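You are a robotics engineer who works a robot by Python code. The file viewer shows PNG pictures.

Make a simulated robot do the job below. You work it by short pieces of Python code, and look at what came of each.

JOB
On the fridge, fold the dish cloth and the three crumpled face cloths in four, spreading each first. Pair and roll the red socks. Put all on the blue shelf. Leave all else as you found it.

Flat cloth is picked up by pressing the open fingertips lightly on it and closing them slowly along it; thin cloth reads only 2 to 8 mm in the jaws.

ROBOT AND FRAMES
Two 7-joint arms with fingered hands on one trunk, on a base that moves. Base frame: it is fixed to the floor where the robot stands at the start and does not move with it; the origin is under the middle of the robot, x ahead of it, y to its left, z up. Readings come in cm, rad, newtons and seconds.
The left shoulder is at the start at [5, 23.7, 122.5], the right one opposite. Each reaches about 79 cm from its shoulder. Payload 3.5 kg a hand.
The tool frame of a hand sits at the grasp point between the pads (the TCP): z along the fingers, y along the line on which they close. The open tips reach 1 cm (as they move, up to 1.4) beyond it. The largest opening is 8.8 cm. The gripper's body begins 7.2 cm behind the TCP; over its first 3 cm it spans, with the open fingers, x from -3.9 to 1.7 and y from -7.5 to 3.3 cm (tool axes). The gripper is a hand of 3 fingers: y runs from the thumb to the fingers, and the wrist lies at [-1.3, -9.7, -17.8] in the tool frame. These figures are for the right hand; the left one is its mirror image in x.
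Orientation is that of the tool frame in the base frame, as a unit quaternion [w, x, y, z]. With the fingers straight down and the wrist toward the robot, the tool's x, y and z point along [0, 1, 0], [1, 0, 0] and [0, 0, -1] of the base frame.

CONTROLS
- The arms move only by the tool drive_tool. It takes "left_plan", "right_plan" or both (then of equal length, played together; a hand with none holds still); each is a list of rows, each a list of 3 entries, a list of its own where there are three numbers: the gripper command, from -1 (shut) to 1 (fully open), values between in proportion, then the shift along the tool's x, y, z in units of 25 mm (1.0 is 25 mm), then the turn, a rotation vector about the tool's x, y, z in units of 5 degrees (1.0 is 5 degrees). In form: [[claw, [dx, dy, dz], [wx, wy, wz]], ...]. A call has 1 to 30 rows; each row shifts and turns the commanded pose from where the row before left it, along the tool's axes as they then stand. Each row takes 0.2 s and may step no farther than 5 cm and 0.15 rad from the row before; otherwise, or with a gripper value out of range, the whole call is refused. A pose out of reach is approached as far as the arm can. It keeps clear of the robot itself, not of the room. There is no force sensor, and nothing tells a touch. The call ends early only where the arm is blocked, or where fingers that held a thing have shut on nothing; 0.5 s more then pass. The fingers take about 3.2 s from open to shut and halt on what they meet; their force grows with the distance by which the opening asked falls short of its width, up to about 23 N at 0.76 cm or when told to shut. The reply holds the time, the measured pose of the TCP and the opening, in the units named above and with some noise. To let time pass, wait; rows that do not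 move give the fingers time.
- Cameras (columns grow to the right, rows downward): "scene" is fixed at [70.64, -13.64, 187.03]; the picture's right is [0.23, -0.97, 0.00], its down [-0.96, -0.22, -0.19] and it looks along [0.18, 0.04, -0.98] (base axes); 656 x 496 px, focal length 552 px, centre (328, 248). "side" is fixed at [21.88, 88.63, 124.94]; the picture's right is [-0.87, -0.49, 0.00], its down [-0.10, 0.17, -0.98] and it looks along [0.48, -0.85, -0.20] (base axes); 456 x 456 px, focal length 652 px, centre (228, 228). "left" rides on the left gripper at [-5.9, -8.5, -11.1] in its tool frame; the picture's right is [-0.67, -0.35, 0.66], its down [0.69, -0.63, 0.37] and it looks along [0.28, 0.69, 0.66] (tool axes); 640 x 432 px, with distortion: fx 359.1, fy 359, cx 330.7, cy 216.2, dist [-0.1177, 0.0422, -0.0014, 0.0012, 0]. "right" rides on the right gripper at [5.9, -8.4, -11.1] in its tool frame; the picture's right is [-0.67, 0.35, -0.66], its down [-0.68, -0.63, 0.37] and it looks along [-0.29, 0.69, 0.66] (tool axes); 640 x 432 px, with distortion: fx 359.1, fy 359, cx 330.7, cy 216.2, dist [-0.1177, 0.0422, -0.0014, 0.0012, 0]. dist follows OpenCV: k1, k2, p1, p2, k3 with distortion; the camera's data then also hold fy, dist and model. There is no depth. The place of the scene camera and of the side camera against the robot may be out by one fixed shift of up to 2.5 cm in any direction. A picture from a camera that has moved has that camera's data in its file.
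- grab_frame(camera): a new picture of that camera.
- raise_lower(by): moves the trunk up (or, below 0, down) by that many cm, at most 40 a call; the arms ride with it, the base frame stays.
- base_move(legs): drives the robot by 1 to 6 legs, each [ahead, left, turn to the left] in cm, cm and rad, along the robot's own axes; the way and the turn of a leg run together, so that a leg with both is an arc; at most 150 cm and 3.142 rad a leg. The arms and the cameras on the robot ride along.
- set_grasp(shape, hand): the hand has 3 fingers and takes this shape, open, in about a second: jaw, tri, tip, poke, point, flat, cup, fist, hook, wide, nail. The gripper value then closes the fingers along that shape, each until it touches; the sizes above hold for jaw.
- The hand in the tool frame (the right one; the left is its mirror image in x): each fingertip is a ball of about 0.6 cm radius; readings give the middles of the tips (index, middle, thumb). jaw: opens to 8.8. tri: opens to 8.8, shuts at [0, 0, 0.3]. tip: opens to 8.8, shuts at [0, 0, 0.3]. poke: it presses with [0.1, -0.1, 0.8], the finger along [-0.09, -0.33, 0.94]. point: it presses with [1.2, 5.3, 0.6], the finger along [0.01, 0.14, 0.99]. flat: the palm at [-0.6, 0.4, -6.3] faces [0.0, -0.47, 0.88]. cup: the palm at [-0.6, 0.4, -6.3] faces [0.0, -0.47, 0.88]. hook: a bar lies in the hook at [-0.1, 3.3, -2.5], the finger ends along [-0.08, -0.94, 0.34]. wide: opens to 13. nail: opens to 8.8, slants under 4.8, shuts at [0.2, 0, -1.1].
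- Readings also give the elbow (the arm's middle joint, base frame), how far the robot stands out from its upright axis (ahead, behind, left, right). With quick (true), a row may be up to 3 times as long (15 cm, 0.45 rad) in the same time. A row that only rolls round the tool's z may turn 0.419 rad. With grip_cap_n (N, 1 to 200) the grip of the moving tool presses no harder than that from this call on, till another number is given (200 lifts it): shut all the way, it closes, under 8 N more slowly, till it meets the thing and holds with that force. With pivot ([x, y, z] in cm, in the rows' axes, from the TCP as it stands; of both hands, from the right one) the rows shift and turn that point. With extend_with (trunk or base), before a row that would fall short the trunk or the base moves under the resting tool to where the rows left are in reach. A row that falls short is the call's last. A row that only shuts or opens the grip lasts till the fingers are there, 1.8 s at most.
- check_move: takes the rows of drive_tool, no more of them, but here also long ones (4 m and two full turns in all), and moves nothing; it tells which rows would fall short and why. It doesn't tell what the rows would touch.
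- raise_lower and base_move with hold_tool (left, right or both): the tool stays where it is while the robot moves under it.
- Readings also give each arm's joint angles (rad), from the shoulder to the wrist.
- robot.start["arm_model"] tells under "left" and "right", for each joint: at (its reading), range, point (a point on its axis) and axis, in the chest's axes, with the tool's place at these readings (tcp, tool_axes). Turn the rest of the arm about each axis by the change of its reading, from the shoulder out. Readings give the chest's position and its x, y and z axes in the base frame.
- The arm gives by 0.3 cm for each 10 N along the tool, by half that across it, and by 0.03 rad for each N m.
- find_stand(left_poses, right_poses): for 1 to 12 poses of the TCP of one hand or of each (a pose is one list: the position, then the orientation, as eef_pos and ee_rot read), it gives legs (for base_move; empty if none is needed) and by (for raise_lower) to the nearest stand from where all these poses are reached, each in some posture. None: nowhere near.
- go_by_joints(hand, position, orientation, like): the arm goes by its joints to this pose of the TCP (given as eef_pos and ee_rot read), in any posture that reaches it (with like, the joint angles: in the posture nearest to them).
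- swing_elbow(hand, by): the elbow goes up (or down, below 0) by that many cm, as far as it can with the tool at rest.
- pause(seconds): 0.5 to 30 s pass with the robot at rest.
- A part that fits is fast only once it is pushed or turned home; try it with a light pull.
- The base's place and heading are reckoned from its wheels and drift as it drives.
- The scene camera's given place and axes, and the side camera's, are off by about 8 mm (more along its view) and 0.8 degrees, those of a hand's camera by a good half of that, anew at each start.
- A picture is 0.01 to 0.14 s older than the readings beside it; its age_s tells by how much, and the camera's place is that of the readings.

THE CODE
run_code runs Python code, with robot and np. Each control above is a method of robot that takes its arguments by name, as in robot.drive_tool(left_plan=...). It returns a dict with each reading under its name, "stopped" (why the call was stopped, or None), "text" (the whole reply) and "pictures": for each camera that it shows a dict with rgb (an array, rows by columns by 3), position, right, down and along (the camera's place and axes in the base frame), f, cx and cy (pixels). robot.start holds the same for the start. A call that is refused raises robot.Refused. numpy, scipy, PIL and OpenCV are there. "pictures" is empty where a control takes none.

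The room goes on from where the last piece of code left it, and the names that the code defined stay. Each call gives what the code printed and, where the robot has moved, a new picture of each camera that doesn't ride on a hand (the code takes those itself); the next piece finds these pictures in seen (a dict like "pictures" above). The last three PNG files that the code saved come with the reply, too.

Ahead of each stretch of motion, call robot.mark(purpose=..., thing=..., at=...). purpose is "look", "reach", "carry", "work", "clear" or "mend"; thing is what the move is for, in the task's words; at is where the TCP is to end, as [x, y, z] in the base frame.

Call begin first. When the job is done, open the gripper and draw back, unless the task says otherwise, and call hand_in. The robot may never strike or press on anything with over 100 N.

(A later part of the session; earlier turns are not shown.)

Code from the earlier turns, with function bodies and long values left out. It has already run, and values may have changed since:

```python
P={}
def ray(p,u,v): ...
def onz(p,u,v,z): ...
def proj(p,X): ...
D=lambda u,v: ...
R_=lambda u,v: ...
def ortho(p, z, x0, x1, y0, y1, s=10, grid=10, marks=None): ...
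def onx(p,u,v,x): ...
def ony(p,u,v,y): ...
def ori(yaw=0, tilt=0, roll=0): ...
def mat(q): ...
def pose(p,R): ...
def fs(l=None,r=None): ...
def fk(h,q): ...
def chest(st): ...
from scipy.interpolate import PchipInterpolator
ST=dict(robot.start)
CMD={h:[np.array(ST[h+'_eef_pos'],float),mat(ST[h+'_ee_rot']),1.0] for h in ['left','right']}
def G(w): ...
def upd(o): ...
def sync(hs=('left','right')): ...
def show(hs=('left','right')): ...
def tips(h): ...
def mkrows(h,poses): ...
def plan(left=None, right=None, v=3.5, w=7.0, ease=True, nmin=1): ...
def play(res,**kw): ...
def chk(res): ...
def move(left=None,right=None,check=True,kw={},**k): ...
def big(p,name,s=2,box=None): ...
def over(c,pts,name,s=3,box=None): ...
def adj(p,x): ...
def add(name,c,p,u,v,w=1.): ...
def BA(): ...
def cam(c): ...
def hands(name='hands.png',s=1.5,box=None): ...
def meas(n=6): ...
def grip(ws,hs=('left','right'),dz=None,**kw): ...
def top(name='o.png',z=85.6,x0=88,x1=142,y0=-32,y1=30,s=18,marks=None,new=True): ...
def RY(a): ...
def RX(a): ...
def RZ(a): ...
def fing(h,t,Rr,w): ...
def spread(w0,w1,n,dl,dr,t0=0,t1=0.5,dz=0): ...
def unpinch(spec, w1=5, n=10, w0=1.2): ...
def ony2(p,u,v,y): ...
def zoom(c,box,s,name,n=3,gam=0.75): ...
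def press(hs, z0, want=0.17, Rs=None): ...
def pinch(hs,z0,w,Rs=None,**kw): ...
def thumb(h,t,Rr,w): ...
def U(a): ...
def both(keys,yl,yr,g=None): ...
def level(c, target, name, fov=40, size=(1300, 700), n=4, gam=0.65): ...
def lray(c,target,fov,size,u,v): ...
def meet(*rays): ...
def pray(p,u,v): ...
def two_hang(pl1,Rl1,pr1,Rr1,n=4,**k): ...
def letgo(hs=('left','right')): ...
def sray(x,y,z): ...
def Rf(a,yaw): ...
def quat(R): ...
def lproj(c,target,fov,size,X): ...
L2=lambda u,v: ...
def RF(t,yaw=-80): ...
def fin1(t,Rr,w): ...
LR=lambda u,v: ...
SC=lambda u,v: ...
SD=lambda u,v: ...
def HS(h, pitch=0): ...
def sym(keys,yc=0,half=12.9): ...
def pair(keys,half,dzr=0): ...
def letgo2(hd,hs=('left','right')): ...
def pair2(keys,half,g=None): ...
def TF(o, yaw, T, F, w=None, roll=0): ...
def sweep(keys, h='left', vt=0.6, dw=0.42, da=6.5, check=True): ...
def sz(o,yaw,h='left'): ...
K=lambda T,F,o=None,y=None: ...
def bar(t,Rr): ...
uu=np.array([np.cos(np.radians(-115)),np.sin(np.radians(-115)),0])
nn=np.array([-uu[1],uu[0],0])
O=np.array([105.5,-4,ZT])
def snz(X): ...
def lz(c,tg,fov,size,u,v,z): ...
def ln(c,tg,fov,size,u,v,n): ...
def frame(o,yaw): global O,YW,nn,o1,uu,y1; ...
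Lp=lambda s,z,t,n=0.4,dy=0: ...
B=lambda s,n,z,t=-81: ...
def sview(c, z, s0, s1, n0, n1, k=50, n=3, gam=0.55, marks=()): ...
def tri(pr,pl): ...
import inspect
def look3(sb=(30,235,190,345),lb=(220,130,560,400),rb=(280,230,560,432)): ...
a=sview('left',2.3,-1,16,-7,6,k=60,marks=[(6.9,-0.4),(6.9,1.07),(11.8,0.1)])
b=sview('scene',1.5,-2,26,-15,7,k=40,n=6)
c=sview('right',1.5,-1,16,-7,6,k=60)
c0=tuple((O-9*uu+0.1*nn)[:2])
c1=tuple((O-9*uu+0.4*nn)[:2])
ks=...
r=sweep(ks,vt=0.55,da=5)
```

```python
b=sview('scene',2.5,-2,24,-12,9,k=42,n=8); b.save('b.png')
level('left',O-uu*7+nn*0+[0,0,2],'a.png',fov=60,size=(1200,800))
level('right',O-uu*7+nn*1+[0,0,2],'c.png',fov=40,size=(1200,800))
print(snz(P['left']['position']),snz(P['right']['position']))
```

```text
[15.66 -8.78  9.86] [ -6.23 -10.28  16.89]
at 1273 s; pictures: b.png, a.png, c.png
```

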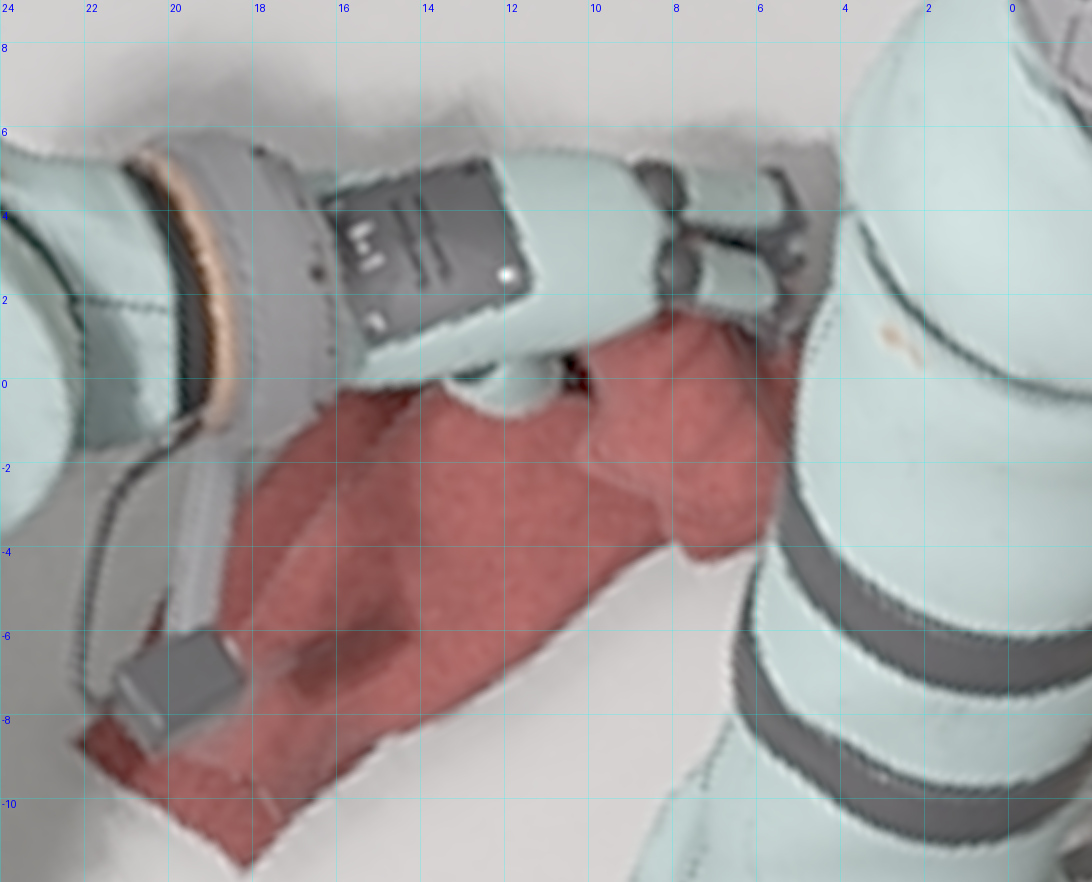

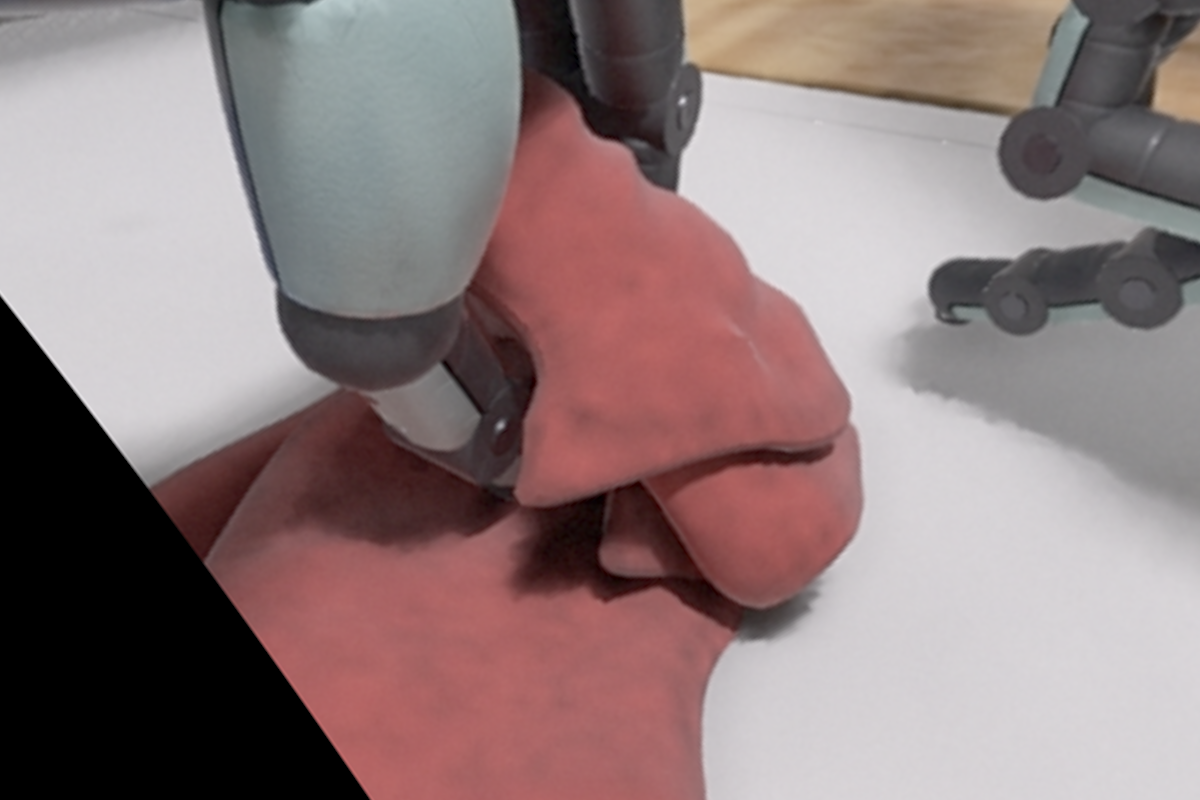

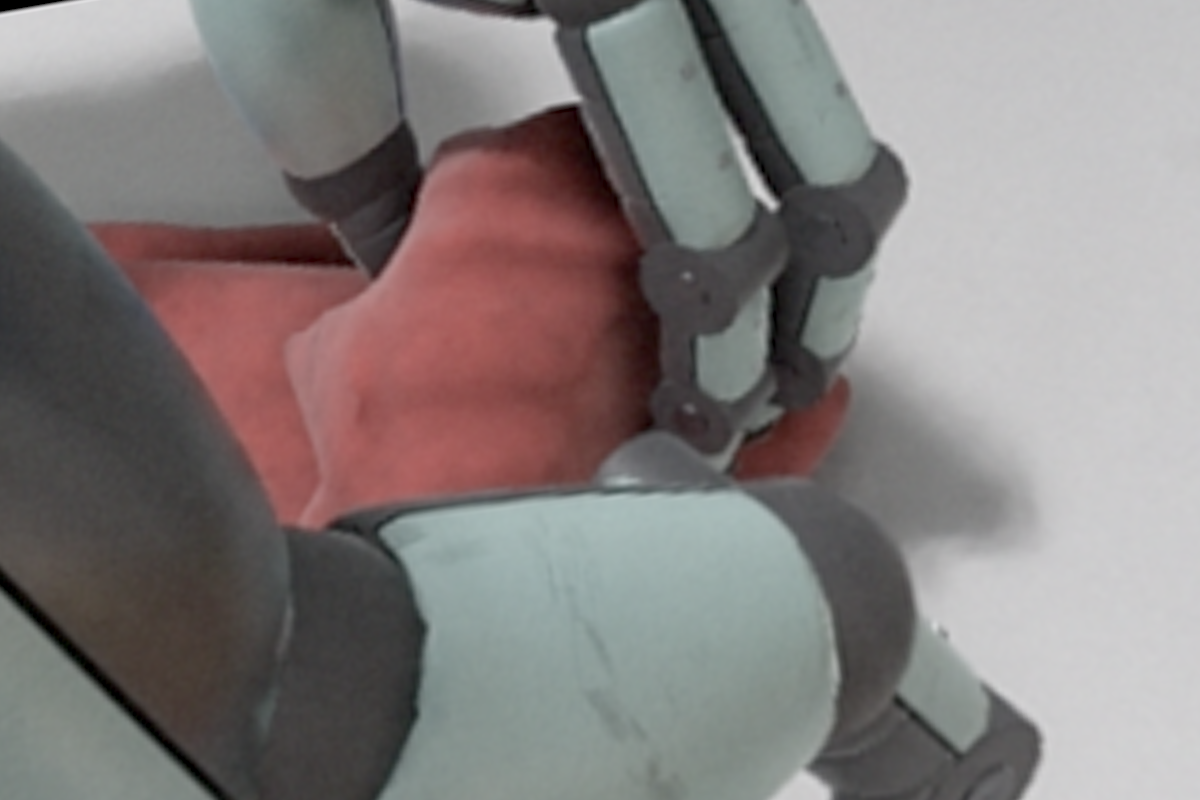

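```python
g0=CMD['left'][2]
ks=[K((-0.85,1.32),(-3.65,2.23),c1,-85),K((-0.7,1.35),(-3.2,2.95),c1,-85),K((-0.5,1.45),(-2.8,3.3),c1,-85)]
r=sweep(ks,vt=0.5,da=5,check=False); r={'left':[(p,R,g0) for p,R,g in r['left']]}
p,R,g=r['left'][-1]; print(snz(p+R@np.array([-5.9,-8.5,-11.1])),snz(p+R@np.array([1.3,-9.7,-17.8])))
assert chk(r); play(r)
show(['left']); print([snz(t) for t in tips('left')])
level('left',O-uu*8+nn*0+[0,0,2],'a.png',fov=60,size=(1200,800))
level('right',O-uu*7+nn*1+[0,0,2],'c.png',fov=40,size=(1200,800))
b=sview('scene',2.5,-2,24,-12,9,k=42,n=8); b.save('b.png')
```

```text
[18.33 -9.5   5.09] [25.93 -4.71  9.25]
t 1274.1 stopped None base [59.94, -0.04, -0.001] chest [59.04, 0.0, 123.29]
  left [105.51  -3.    87.84] err [-0.09 -0.05  0.14] rot [ 0.1  0.  -0.1] w 1.16 elb [78.8, 27.9, 97.4] q [ 0.5   0.22 -0.42  1.27  2.06 -1.22 -1.12]
[array([6.43, 0.76, 3.13]), array([6.94, 2.09, 3.06]), array([8.25, 0.53, 1.54])]
at 1274 s; pictures: scene, side, a.png, c.png, b.png
```

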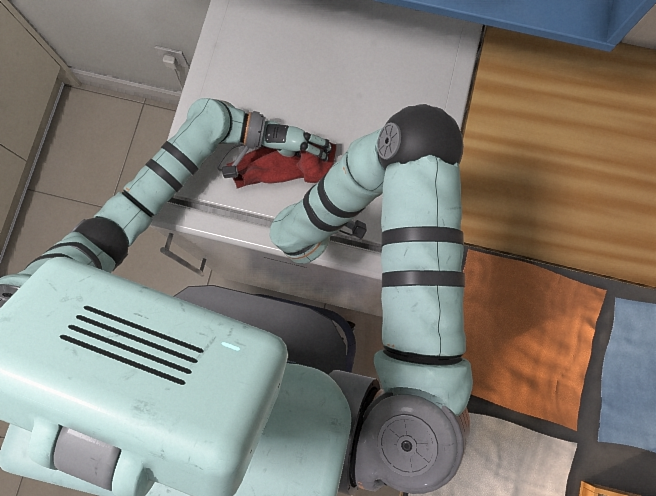

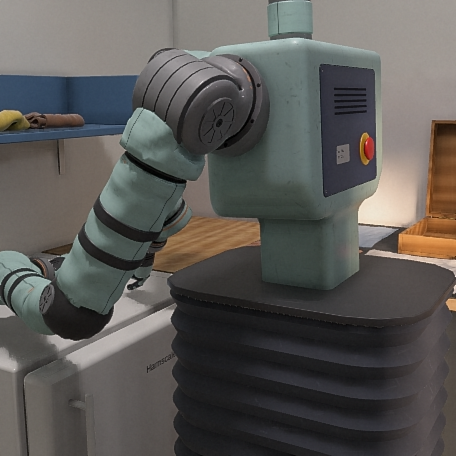

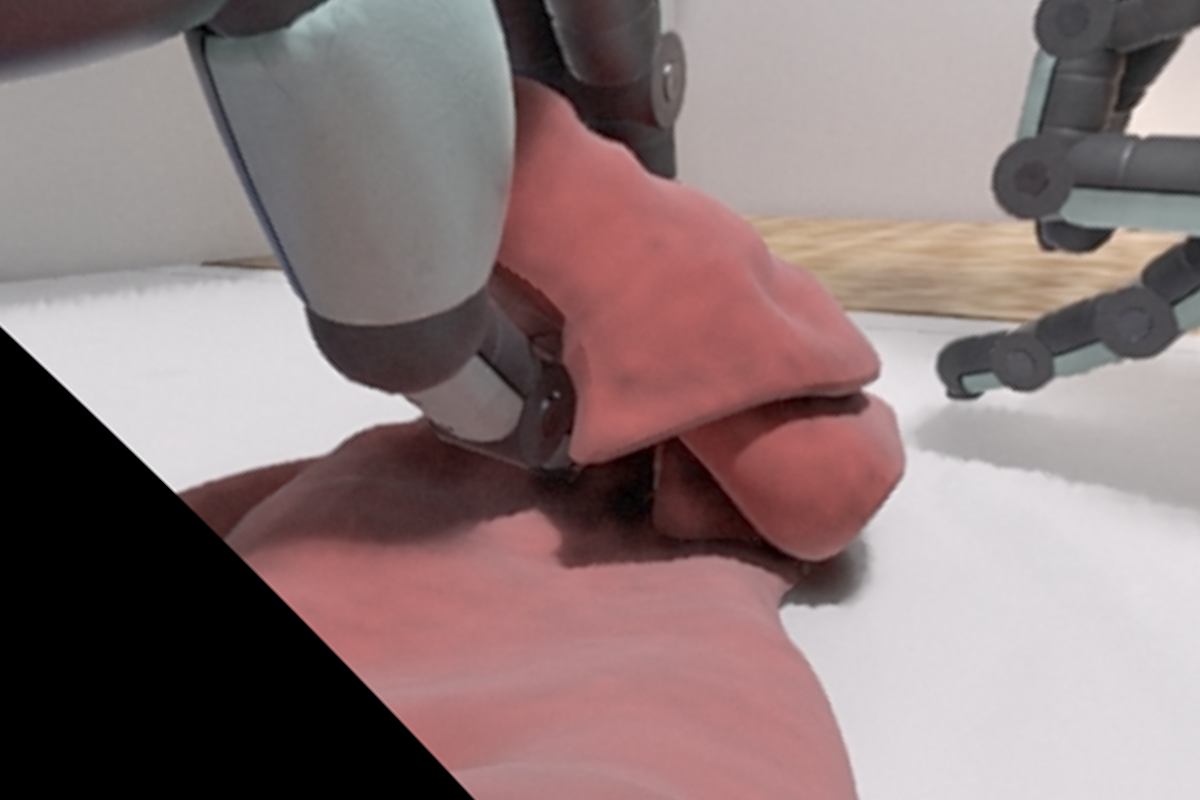

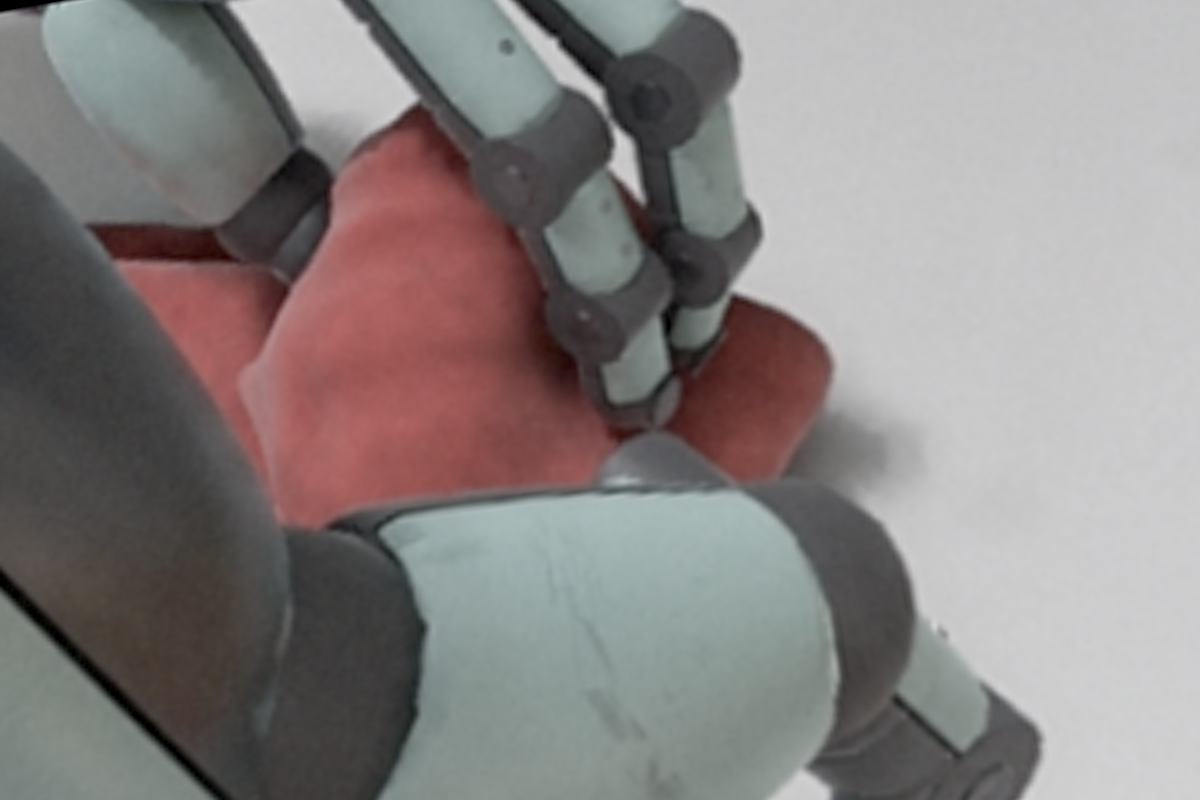

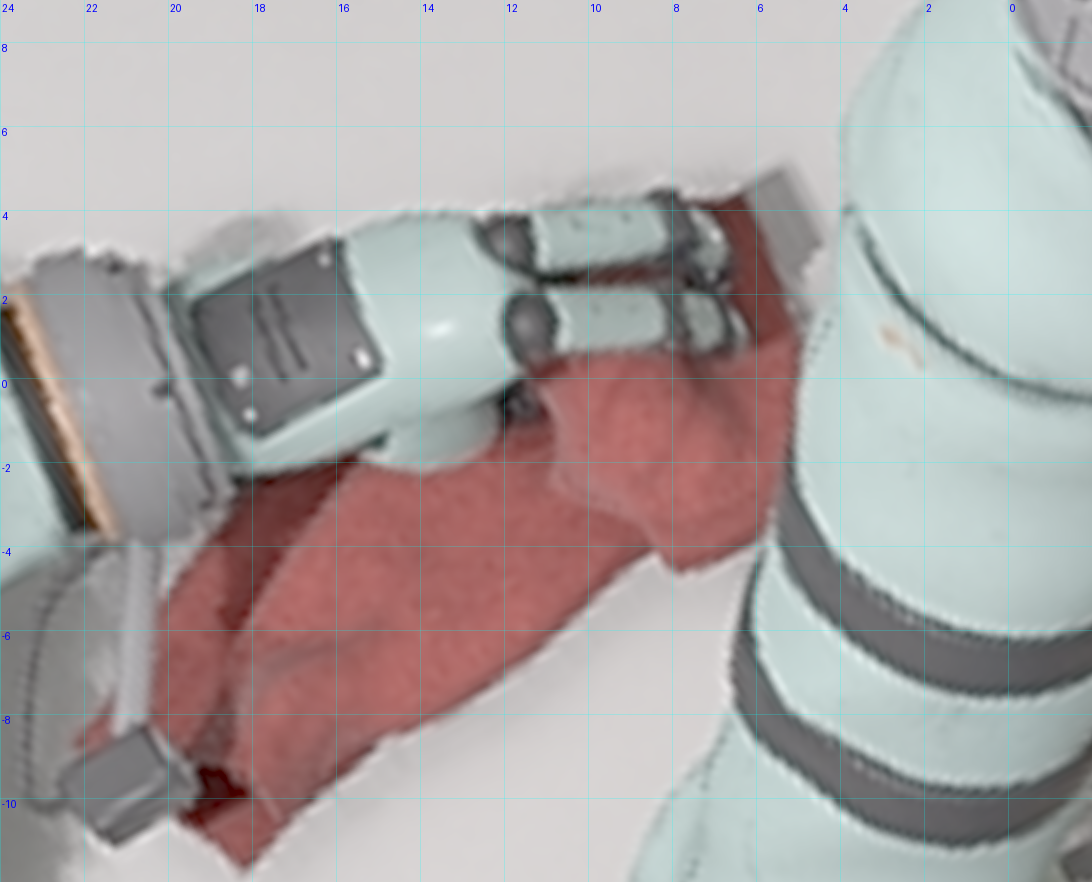

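```python
ks=[K((-0.6,1.5),(-2.7,3.25),c1,-85),K((1.3,1.45),(-3.0,4.0),c1,-85)]
r=sweep(ks,vt=0.6,da=5,check=False); r={'left':[(p,R,max(g,g0+0.03)) for p,R,g in r['left']]}
play(r); show(['left']); print([snz(t) for t in tips('left')])
if ST['left']['opening']>3 if isinstance(ST.get('left'),dict) and 'opening' in ST['left'] else True:
    pass
print(ST.keys())
level('left',O-uu*8+nn*0+[0,0,2],'a.png',fov=60,size=(1200,800))
level('right',O-uu*7+nn*1+[0,0,2],'c.png',fov=40,size=(1200,800))
b=sview('scene',2.5,-2,24,-12,9,k=42,n=8); b.save('b.png')
```

```text
t 1275.6 stopped None base [59.94, -0.04, -0.001] chest [59.05, 0.0, 123.29]
  left [105.5   -2.25  88.22] err [-0.03 -0.07  0.15] rot [-0.2  0.1 -0. ] w 3.68 elb [80.0, 29.8, 98.5] q [ 0.54  0.3  -0.5   1.38  1.9  -1.17 -0.91]
[array([5.94, 1.01, 4.23]), array([6.46, 2.42, 4.12]), array([10.05, -0.06,  1.59])]
dict_keys(['stopped', 'text', 'time', 'left_eef_pos', 'left_ee_rot', 'left_width', 'left_shape', 'left_fingertips', 'left_joint angles', 'left_elbow', 'right_eef_pos', 'right_ee_rot', 'right_width', 'right_shape', 'right_fingertips', 'right_joint angles', 'right_elbow', 'trunk travel left (down, up)', 'robot x, y, heading', 'stands out', 'chest position', 'chest axes', 'pictures', 'arm_model', "left joints allow a turn about the tool's z of", "right joints allow a turn about the tool's z of", 'the left hand was carried 1.1 cm aside', 'stopped in row 1 (right hand)', 'stopped in row 9 (left hand)', 'stopped in row 4 (right hand)', 'stopped in row 2 (right hand)'])
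at 1276 s; pictures: scene, side, a.png, c.png, b.png
```

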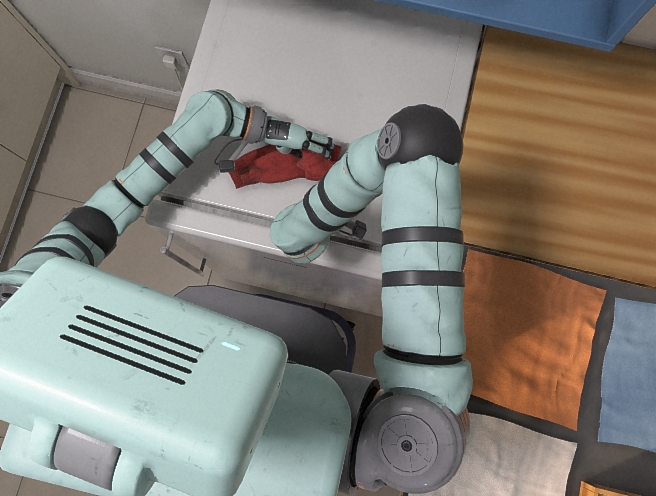

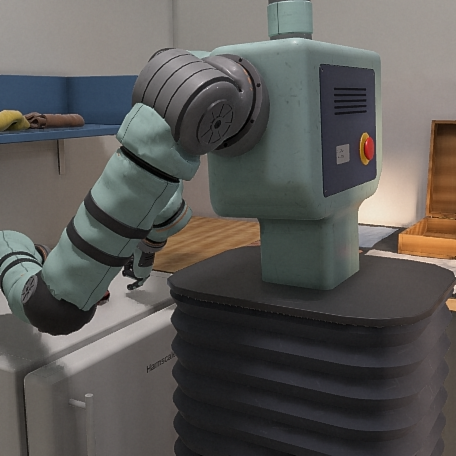

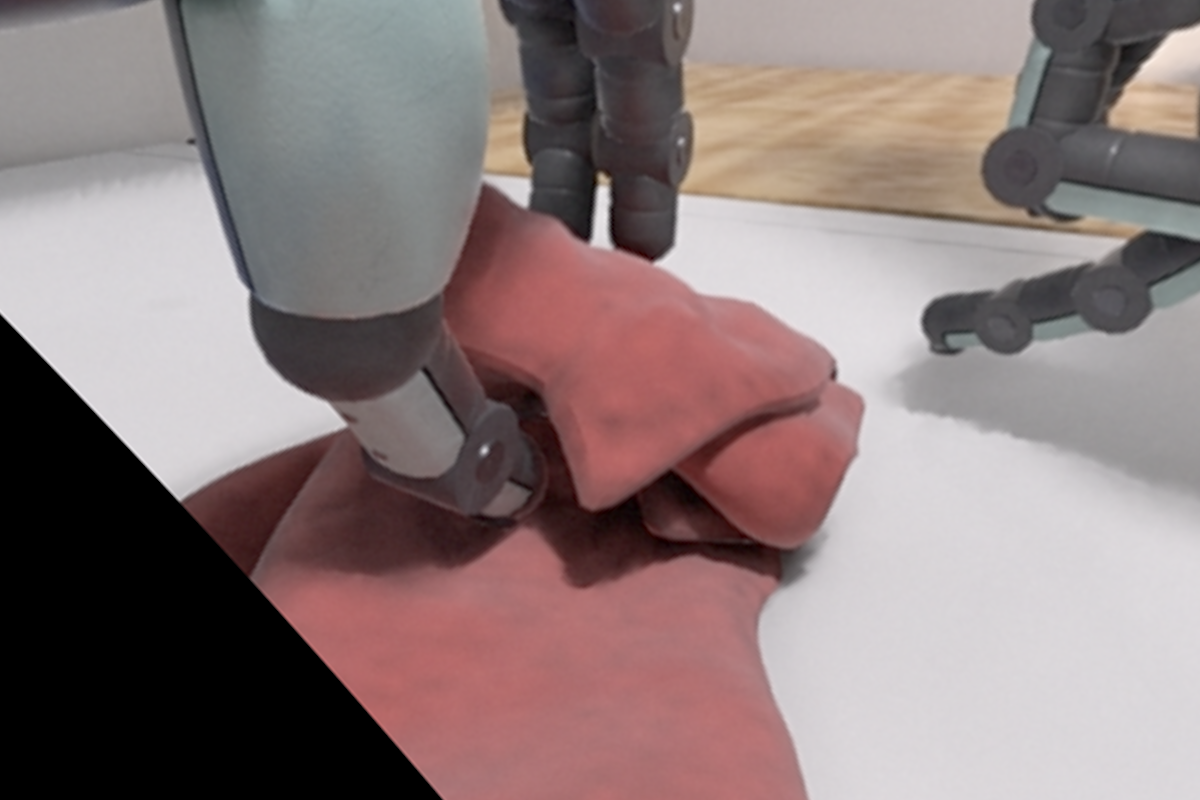

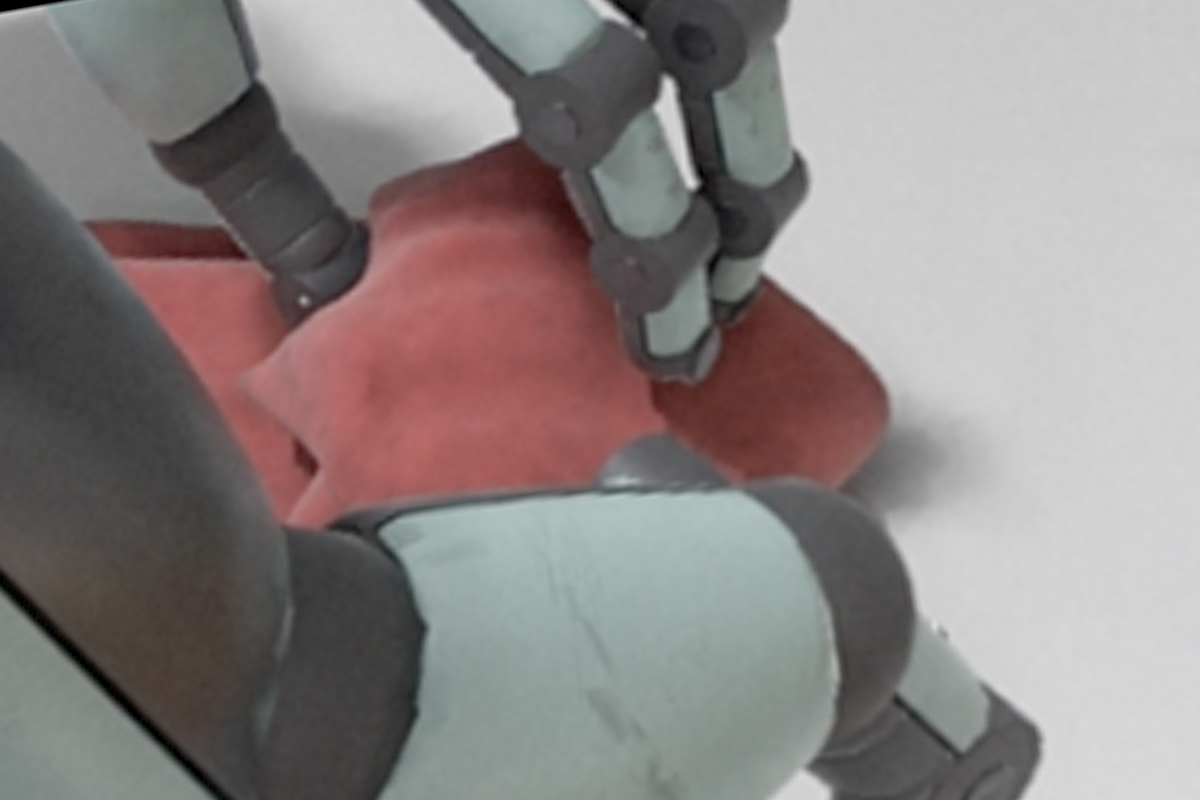

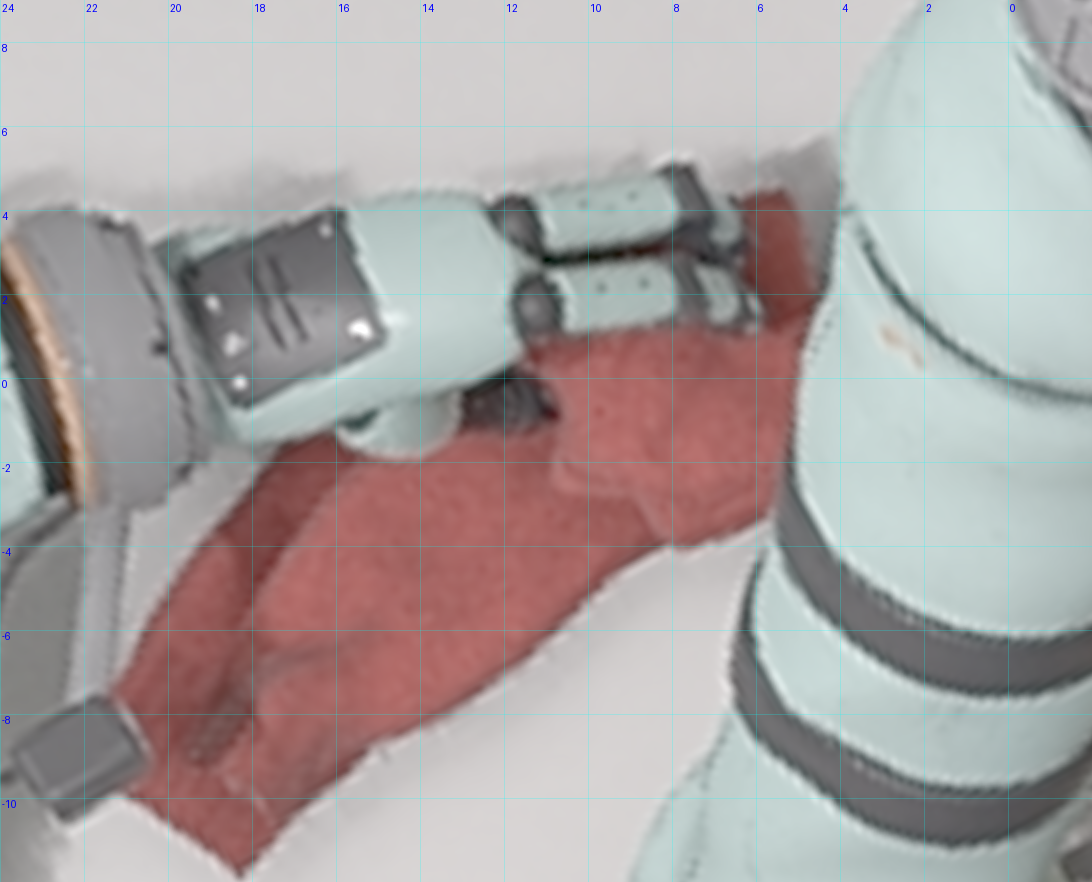

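```python
kt=lambda k:TF(k[:2],k[2],k[3:5],k[5:7])
Lk=[kt(K((2.4,1.9),(-3.0,4.4),c1,-85)),kt(K((3.3,3.3),(-3.3,4.8),c1,-86)),kt(K((2.6,5.3),(-4.0,4.9),c1,-90)),kt(K((0.3,6.3),(-5.6,4.2),c1,-95))]
Rk=[((100,-13,94),ori(145,-65),None),((98,-15,95),ori(115,-30),None),((96,-15.5,94),ori(80,5),None),((95,-15,92),ori(38,24),None)]
print(CMD['right'][2])
res=plan(Lk,Rk,v=2.5,w=7)
print(len(res['left']),chk(res))
p,R,g=res['right'][-1]; print(p+R@np.array([5.9,-8.4,-11.1]),p+R@np.array([-1.3,-9.7,-17.8]))
```

```text
1.0
26 True
[ 81.76 -17.85  98.72] [ 83.11 -25.94 104.32]
at 1276 s; pictures: scene, side
```

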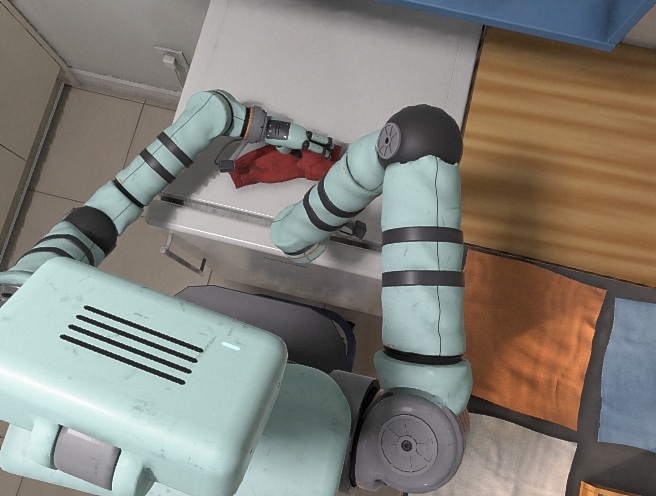

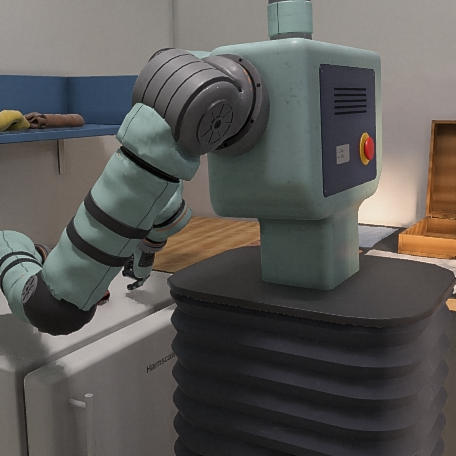

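```python
def sweepN(keys,N,T=None):
    Kk=np.array(keys,float); T=np.arange(len(Kk)) if T is None else np.array(T,float)
    return [kt(k) for k in PchipInterpolator(T,Kk)(np.linspace(0,T[-1],N+1)[1:])]
ks=[K((1.3,1.45),(-3.0,4.0),c1,-85),K((2.4,1.9),(-3.0,4.4),c1,-85),K((3.3,3.3),(-3.3,4.8),c1,-86),K((2.6,5.3),(-4.0,4.9),c1,-90),K((0.3,6.3),(-5.6,4.2),c1,-95)]
res['left']=sweepN(ks,26,[0,1,2,3,4.5])
assert chk(res)
robot.mark(purpose='reach',thing='red socks',at=list(res['left'][-1][0]))
play(res)
o=robot.set_grasp(shape='jaw',hand='right'); upd(o); CMD['right'][2]=1.0
show(['left','right']); print([snz(t) for t in tips('left')])
level('left',O-uu*7+nn*0+[0,0,2],'a.png',fov=60,size=(1200,800))
level('right',O-uu*7+nn*0+[0,0,2],'c.png',fov=40,size=(1200,800))
b=sview('scene',2.0,-2,24,-12,9,k=42,n=8); b.save('b.png')
```

```text
t 1283.1 stopped None base [59.94, -0.04, -0.001] chest [58.96, -0.18, 123.28]
  left [105.19  -4.22  90.73] err [-0.04 -0.05  0.11] rot [-0.2  0.2  0.2] w 5.0 elb [91.2, 23.8, 109.7] q [ 1.09  0.26 -0.97  1.3   1.67 -1.66 -0.08]
  right [ 94.92 -14.83  91.97] err [-0.08  0.17 -0.03] rot [0.2 0.  0.1] w 7.82 elb [60.5, -43.1, 99.7] q [-0.12  0.72 -0.38  2.36 -2.85  0.88  2.99]
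[array([3.28, 0.91, 4.34]), array([3.6 , 2.34, 4.36]), array([9.36, 0.28, 6.31])]
at 1285 s; pictures: scene, side, a.png, c.png, b.png
```

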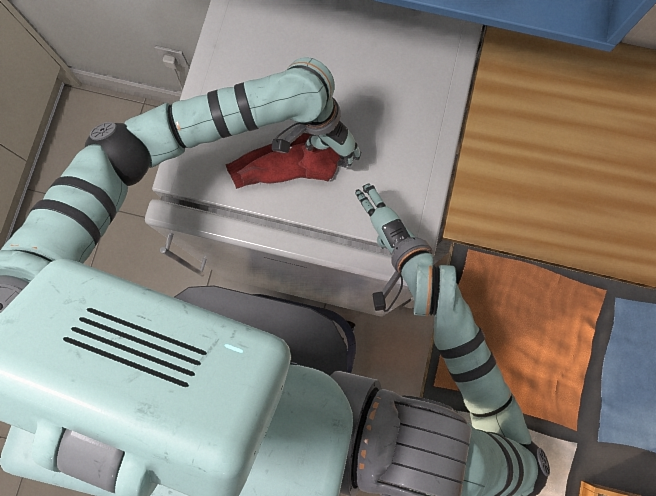

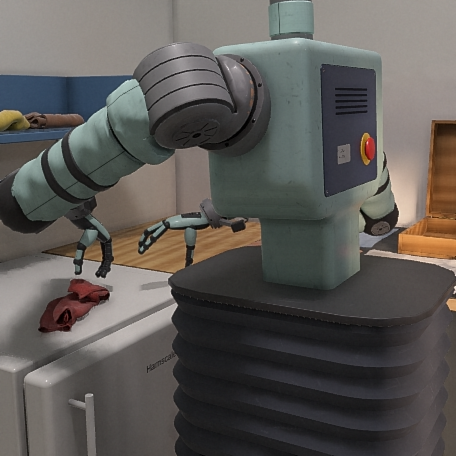

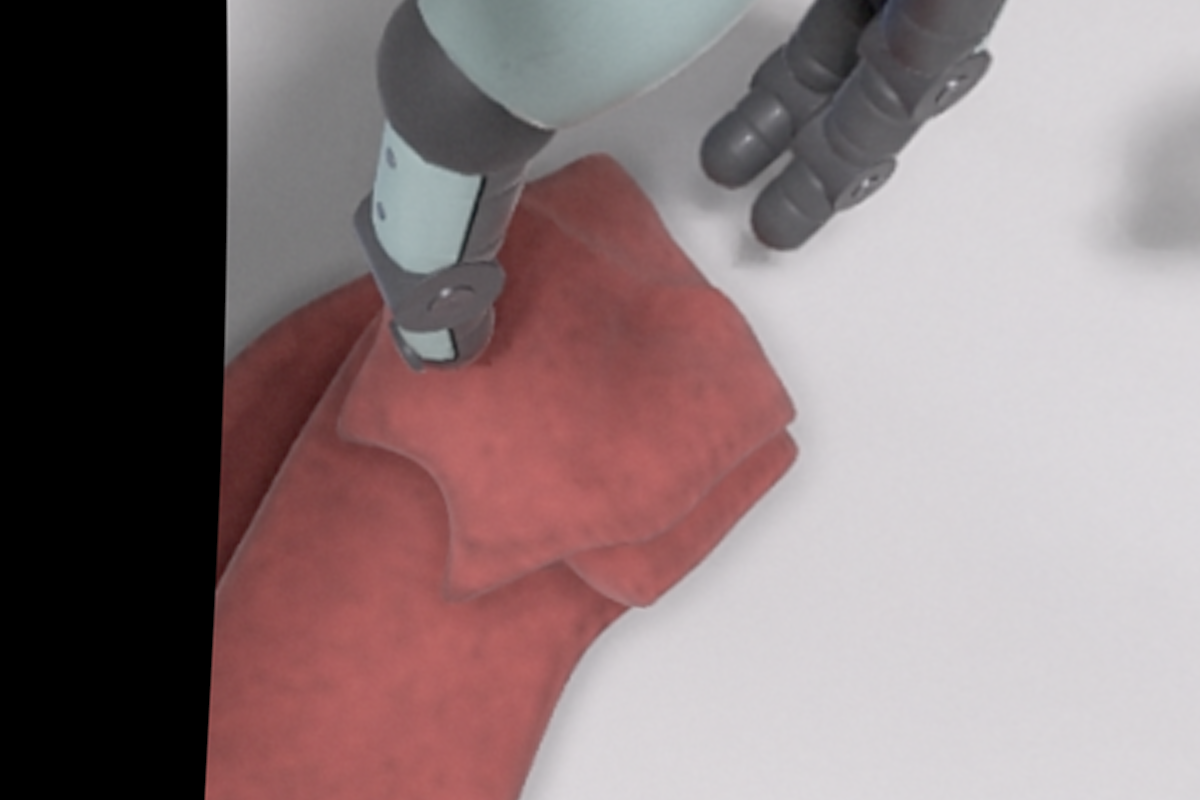

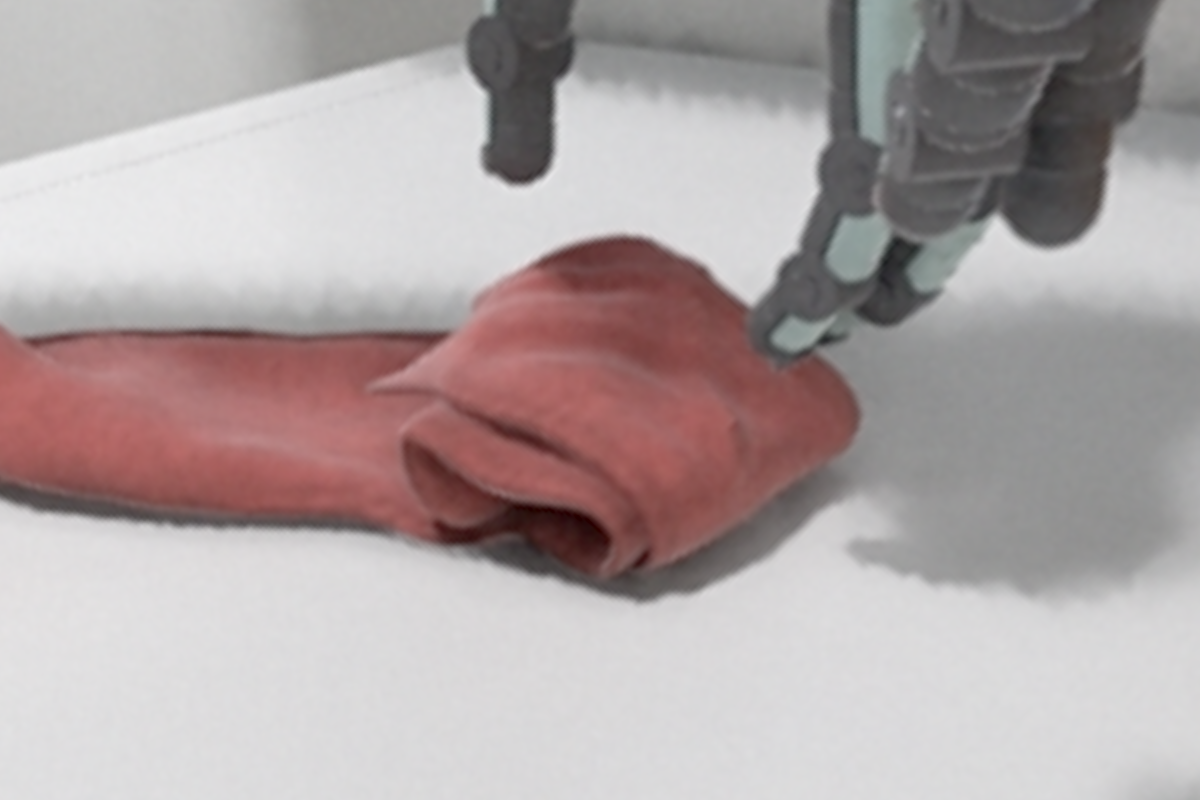

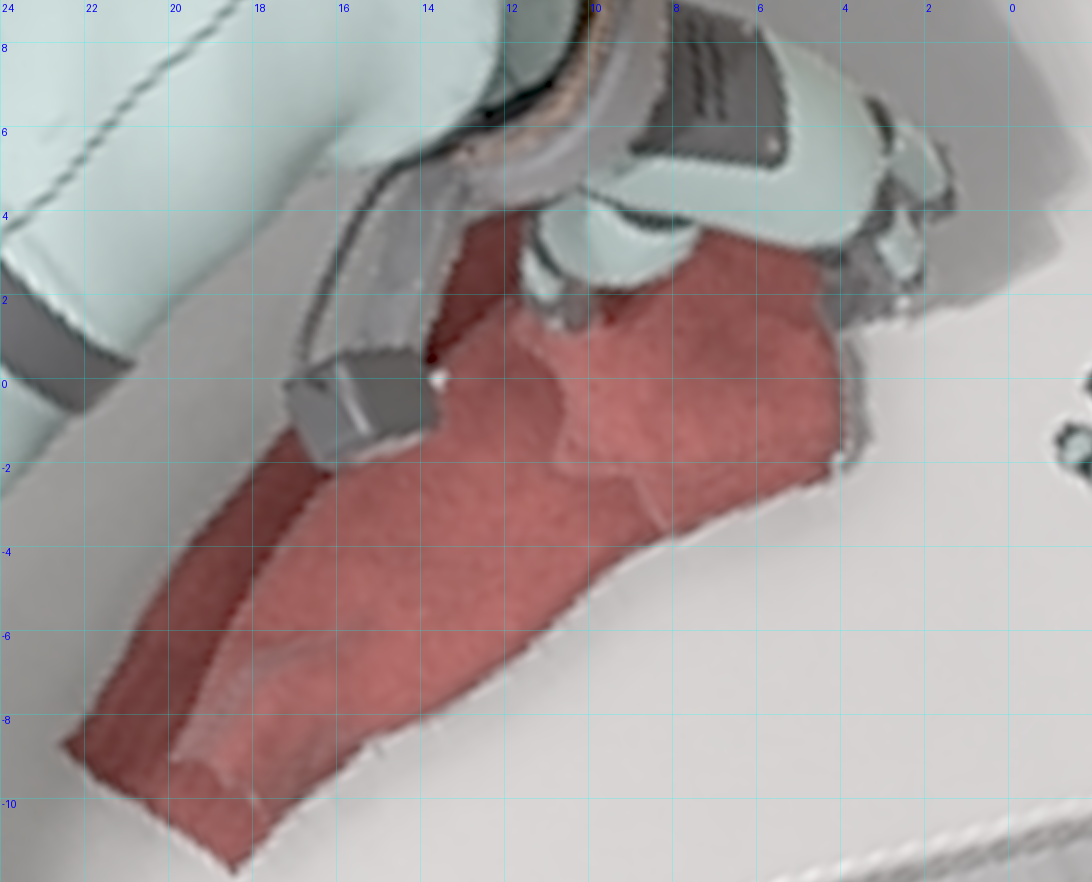

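```python
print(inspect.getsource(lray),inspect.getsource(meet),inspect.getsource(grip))
tg=O-uu*7+[0,0,2]
def tri(l,r,tl=None,tr=None,fl=60,fr=40,sz=(1200,800)):
    m=meet(lray('left',tg if tl is None else tl,l,fov=fl,size=sz),lray('right',tg if tr is None else tr,r,fov=fr,size=sz)); return m
try:
    for nm,l,r in [('near tip',(455,598),(370,388)),('near crease',(795,420),(648,560)),('far crease',(600,157),(858,410)),('upper front',(645,605),(405,450)),('index',(778,222),(778,335)),('thumb',(440,335),(520,155))]:
        m=tri(l,r); print(nm,m if not isinstance(m,tuple) else (snz(m[0]),m[1:]))
except Exception as e: print(e)
```

```text
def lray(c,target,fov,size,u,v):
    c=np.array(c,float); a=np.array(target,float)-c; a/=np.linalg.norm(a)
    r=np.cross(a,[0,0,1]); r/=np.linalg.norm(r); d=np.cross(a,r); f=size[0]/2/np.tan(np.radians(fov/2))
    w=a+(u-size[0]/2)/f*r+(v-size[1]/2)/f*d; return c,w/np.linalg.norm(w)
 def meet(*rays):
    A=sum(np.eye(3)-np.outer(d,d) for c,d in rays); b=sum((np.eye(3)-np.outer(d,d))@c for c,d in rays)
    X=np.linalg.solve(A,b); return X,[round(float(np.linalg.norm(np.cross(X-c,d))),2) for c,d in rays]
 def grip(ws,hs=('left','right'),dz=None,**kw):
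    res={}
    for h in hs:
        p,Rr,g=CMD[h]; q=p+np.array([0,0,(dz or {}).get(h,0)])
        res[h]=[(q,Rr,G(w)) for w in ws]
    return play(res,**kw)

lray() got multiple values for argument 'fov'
at 1285 s; pictures: none, as the robot has not moved
```

```python
def tri(l,r,tl=None,tr=None,fl=60,fr=40,sz=(1200,800)):
    return meet(lray(P['left']['position'],tg if tl is None else tl,fl,sz,*l),lray(P['right']['position'],tg if tr is None else tr,fr,sz,*r))
for nm,l,r in [('near tip',(455,598),(370,388)),('near crease',(795,420),(648,560)),('near crease upper',(797,452),(603,575)),('far crease',(600,157),(858,410)),('upper front',(645,605),(405,450)),('index',(778,222),(778,335)),('thumb',(440,335),(520,155)),('far tip',(340,432),(474,302))]:
    m=tri(l,r); print(nm,snz(m[0]),m[1])
zoom('side',(30,255,150,345),9,'a.png',n=6,gam=0.6)
print(snz(P['right']['position']))
```

```text
near tip [10.6  -2.36  1.82] [0.16, 0.16]
near crease [ 3.76 -1.54  0.69] [0.25, 0.25]
near crease upper [ 4.03 -2.18  0.57] [0.35, 0.35]
far crease [4.92 4.99 1.12] [0.14, 0.14]
upper front [ 7.76 -3.65  1.89] [0.11, 0.11]
index [3.48 0.91 4.07] [0.11, 0.11]
thumb [9.28 0.2  6.1 ] [0.08, 0.08]
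far tip [11.38  0.77  2.62] [0.18, 0.18]
[-13.45 -18.42  13.55]
at 1287 s; pictures: a.png
```

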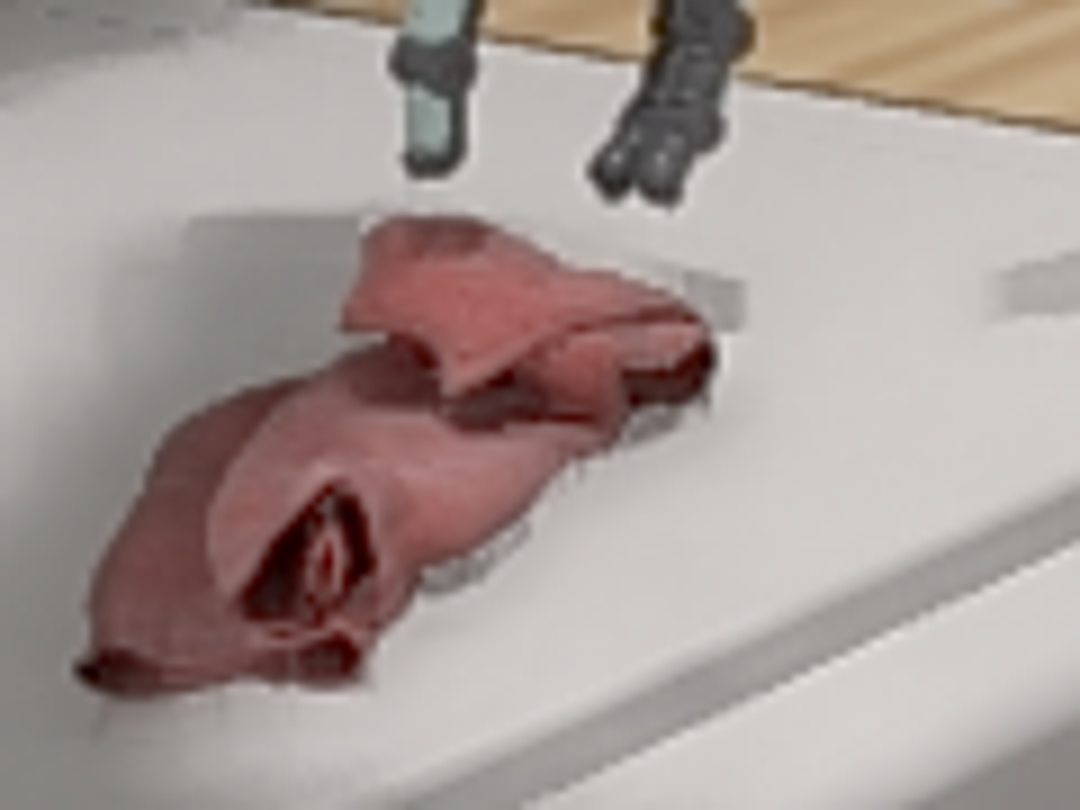

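```python
c2a=tuple((O-4.2*uu+1.3*nn)[:2]); c2=tuple((O-4.2*uu+1.0*nn)[:2])
robot.mark(purpose='reach',thing='red socks',at=list(O-uu*5+nn*1+[0,0,1.4]))
ks=[K((5.2,6.3),(-0.75,4.2),c2a,-95),K((3.8,5.0),(-1.8,2.0),c2,-97),K((3.0,3.2),(-1.7,0.8),c2,-97),K((2.9,1.7),(-1.2,0.66),c2,-97)]
r=sweep(ks,vt=0.7,da=5)
play(r); show(['left']); print([snz(t) for t in tips('left')])
def look(s=7,n=0,z=2,fr=36):
    global tg
    tg=O-uu*s+nn*n+[0,0,z]
    level('left',tg,'a.png',fov=60,size=(1200,800))
    level('right',tg,'b.png',fov=fr,size=(1200,800))
    zoom('side',(30,245,150,345),8,'c.png',n=6,gam=0.6)
look()
```

```text
t 1289.0 stopped None base [59.94, -0.04, -0.001] chest [58.95, -0.14, 123.28]
  left [104.83  -5.44  86.72] err [0.01 0.   0.16] rot [-0.1  0.1  0.1] w 2.6 elb [89.6, 23.4, 107.1] q [ 1.    0.22 -0.95  1.23  1.61 -1.5  -0.28]
[array([3.55, 0.59, 1.05]), array([3.25, 2.09, 0.89]), array([6.17, 0.6 , 1.68])]
at 1291 s; pictures: scene, side, a.png, b.png, c.png
```

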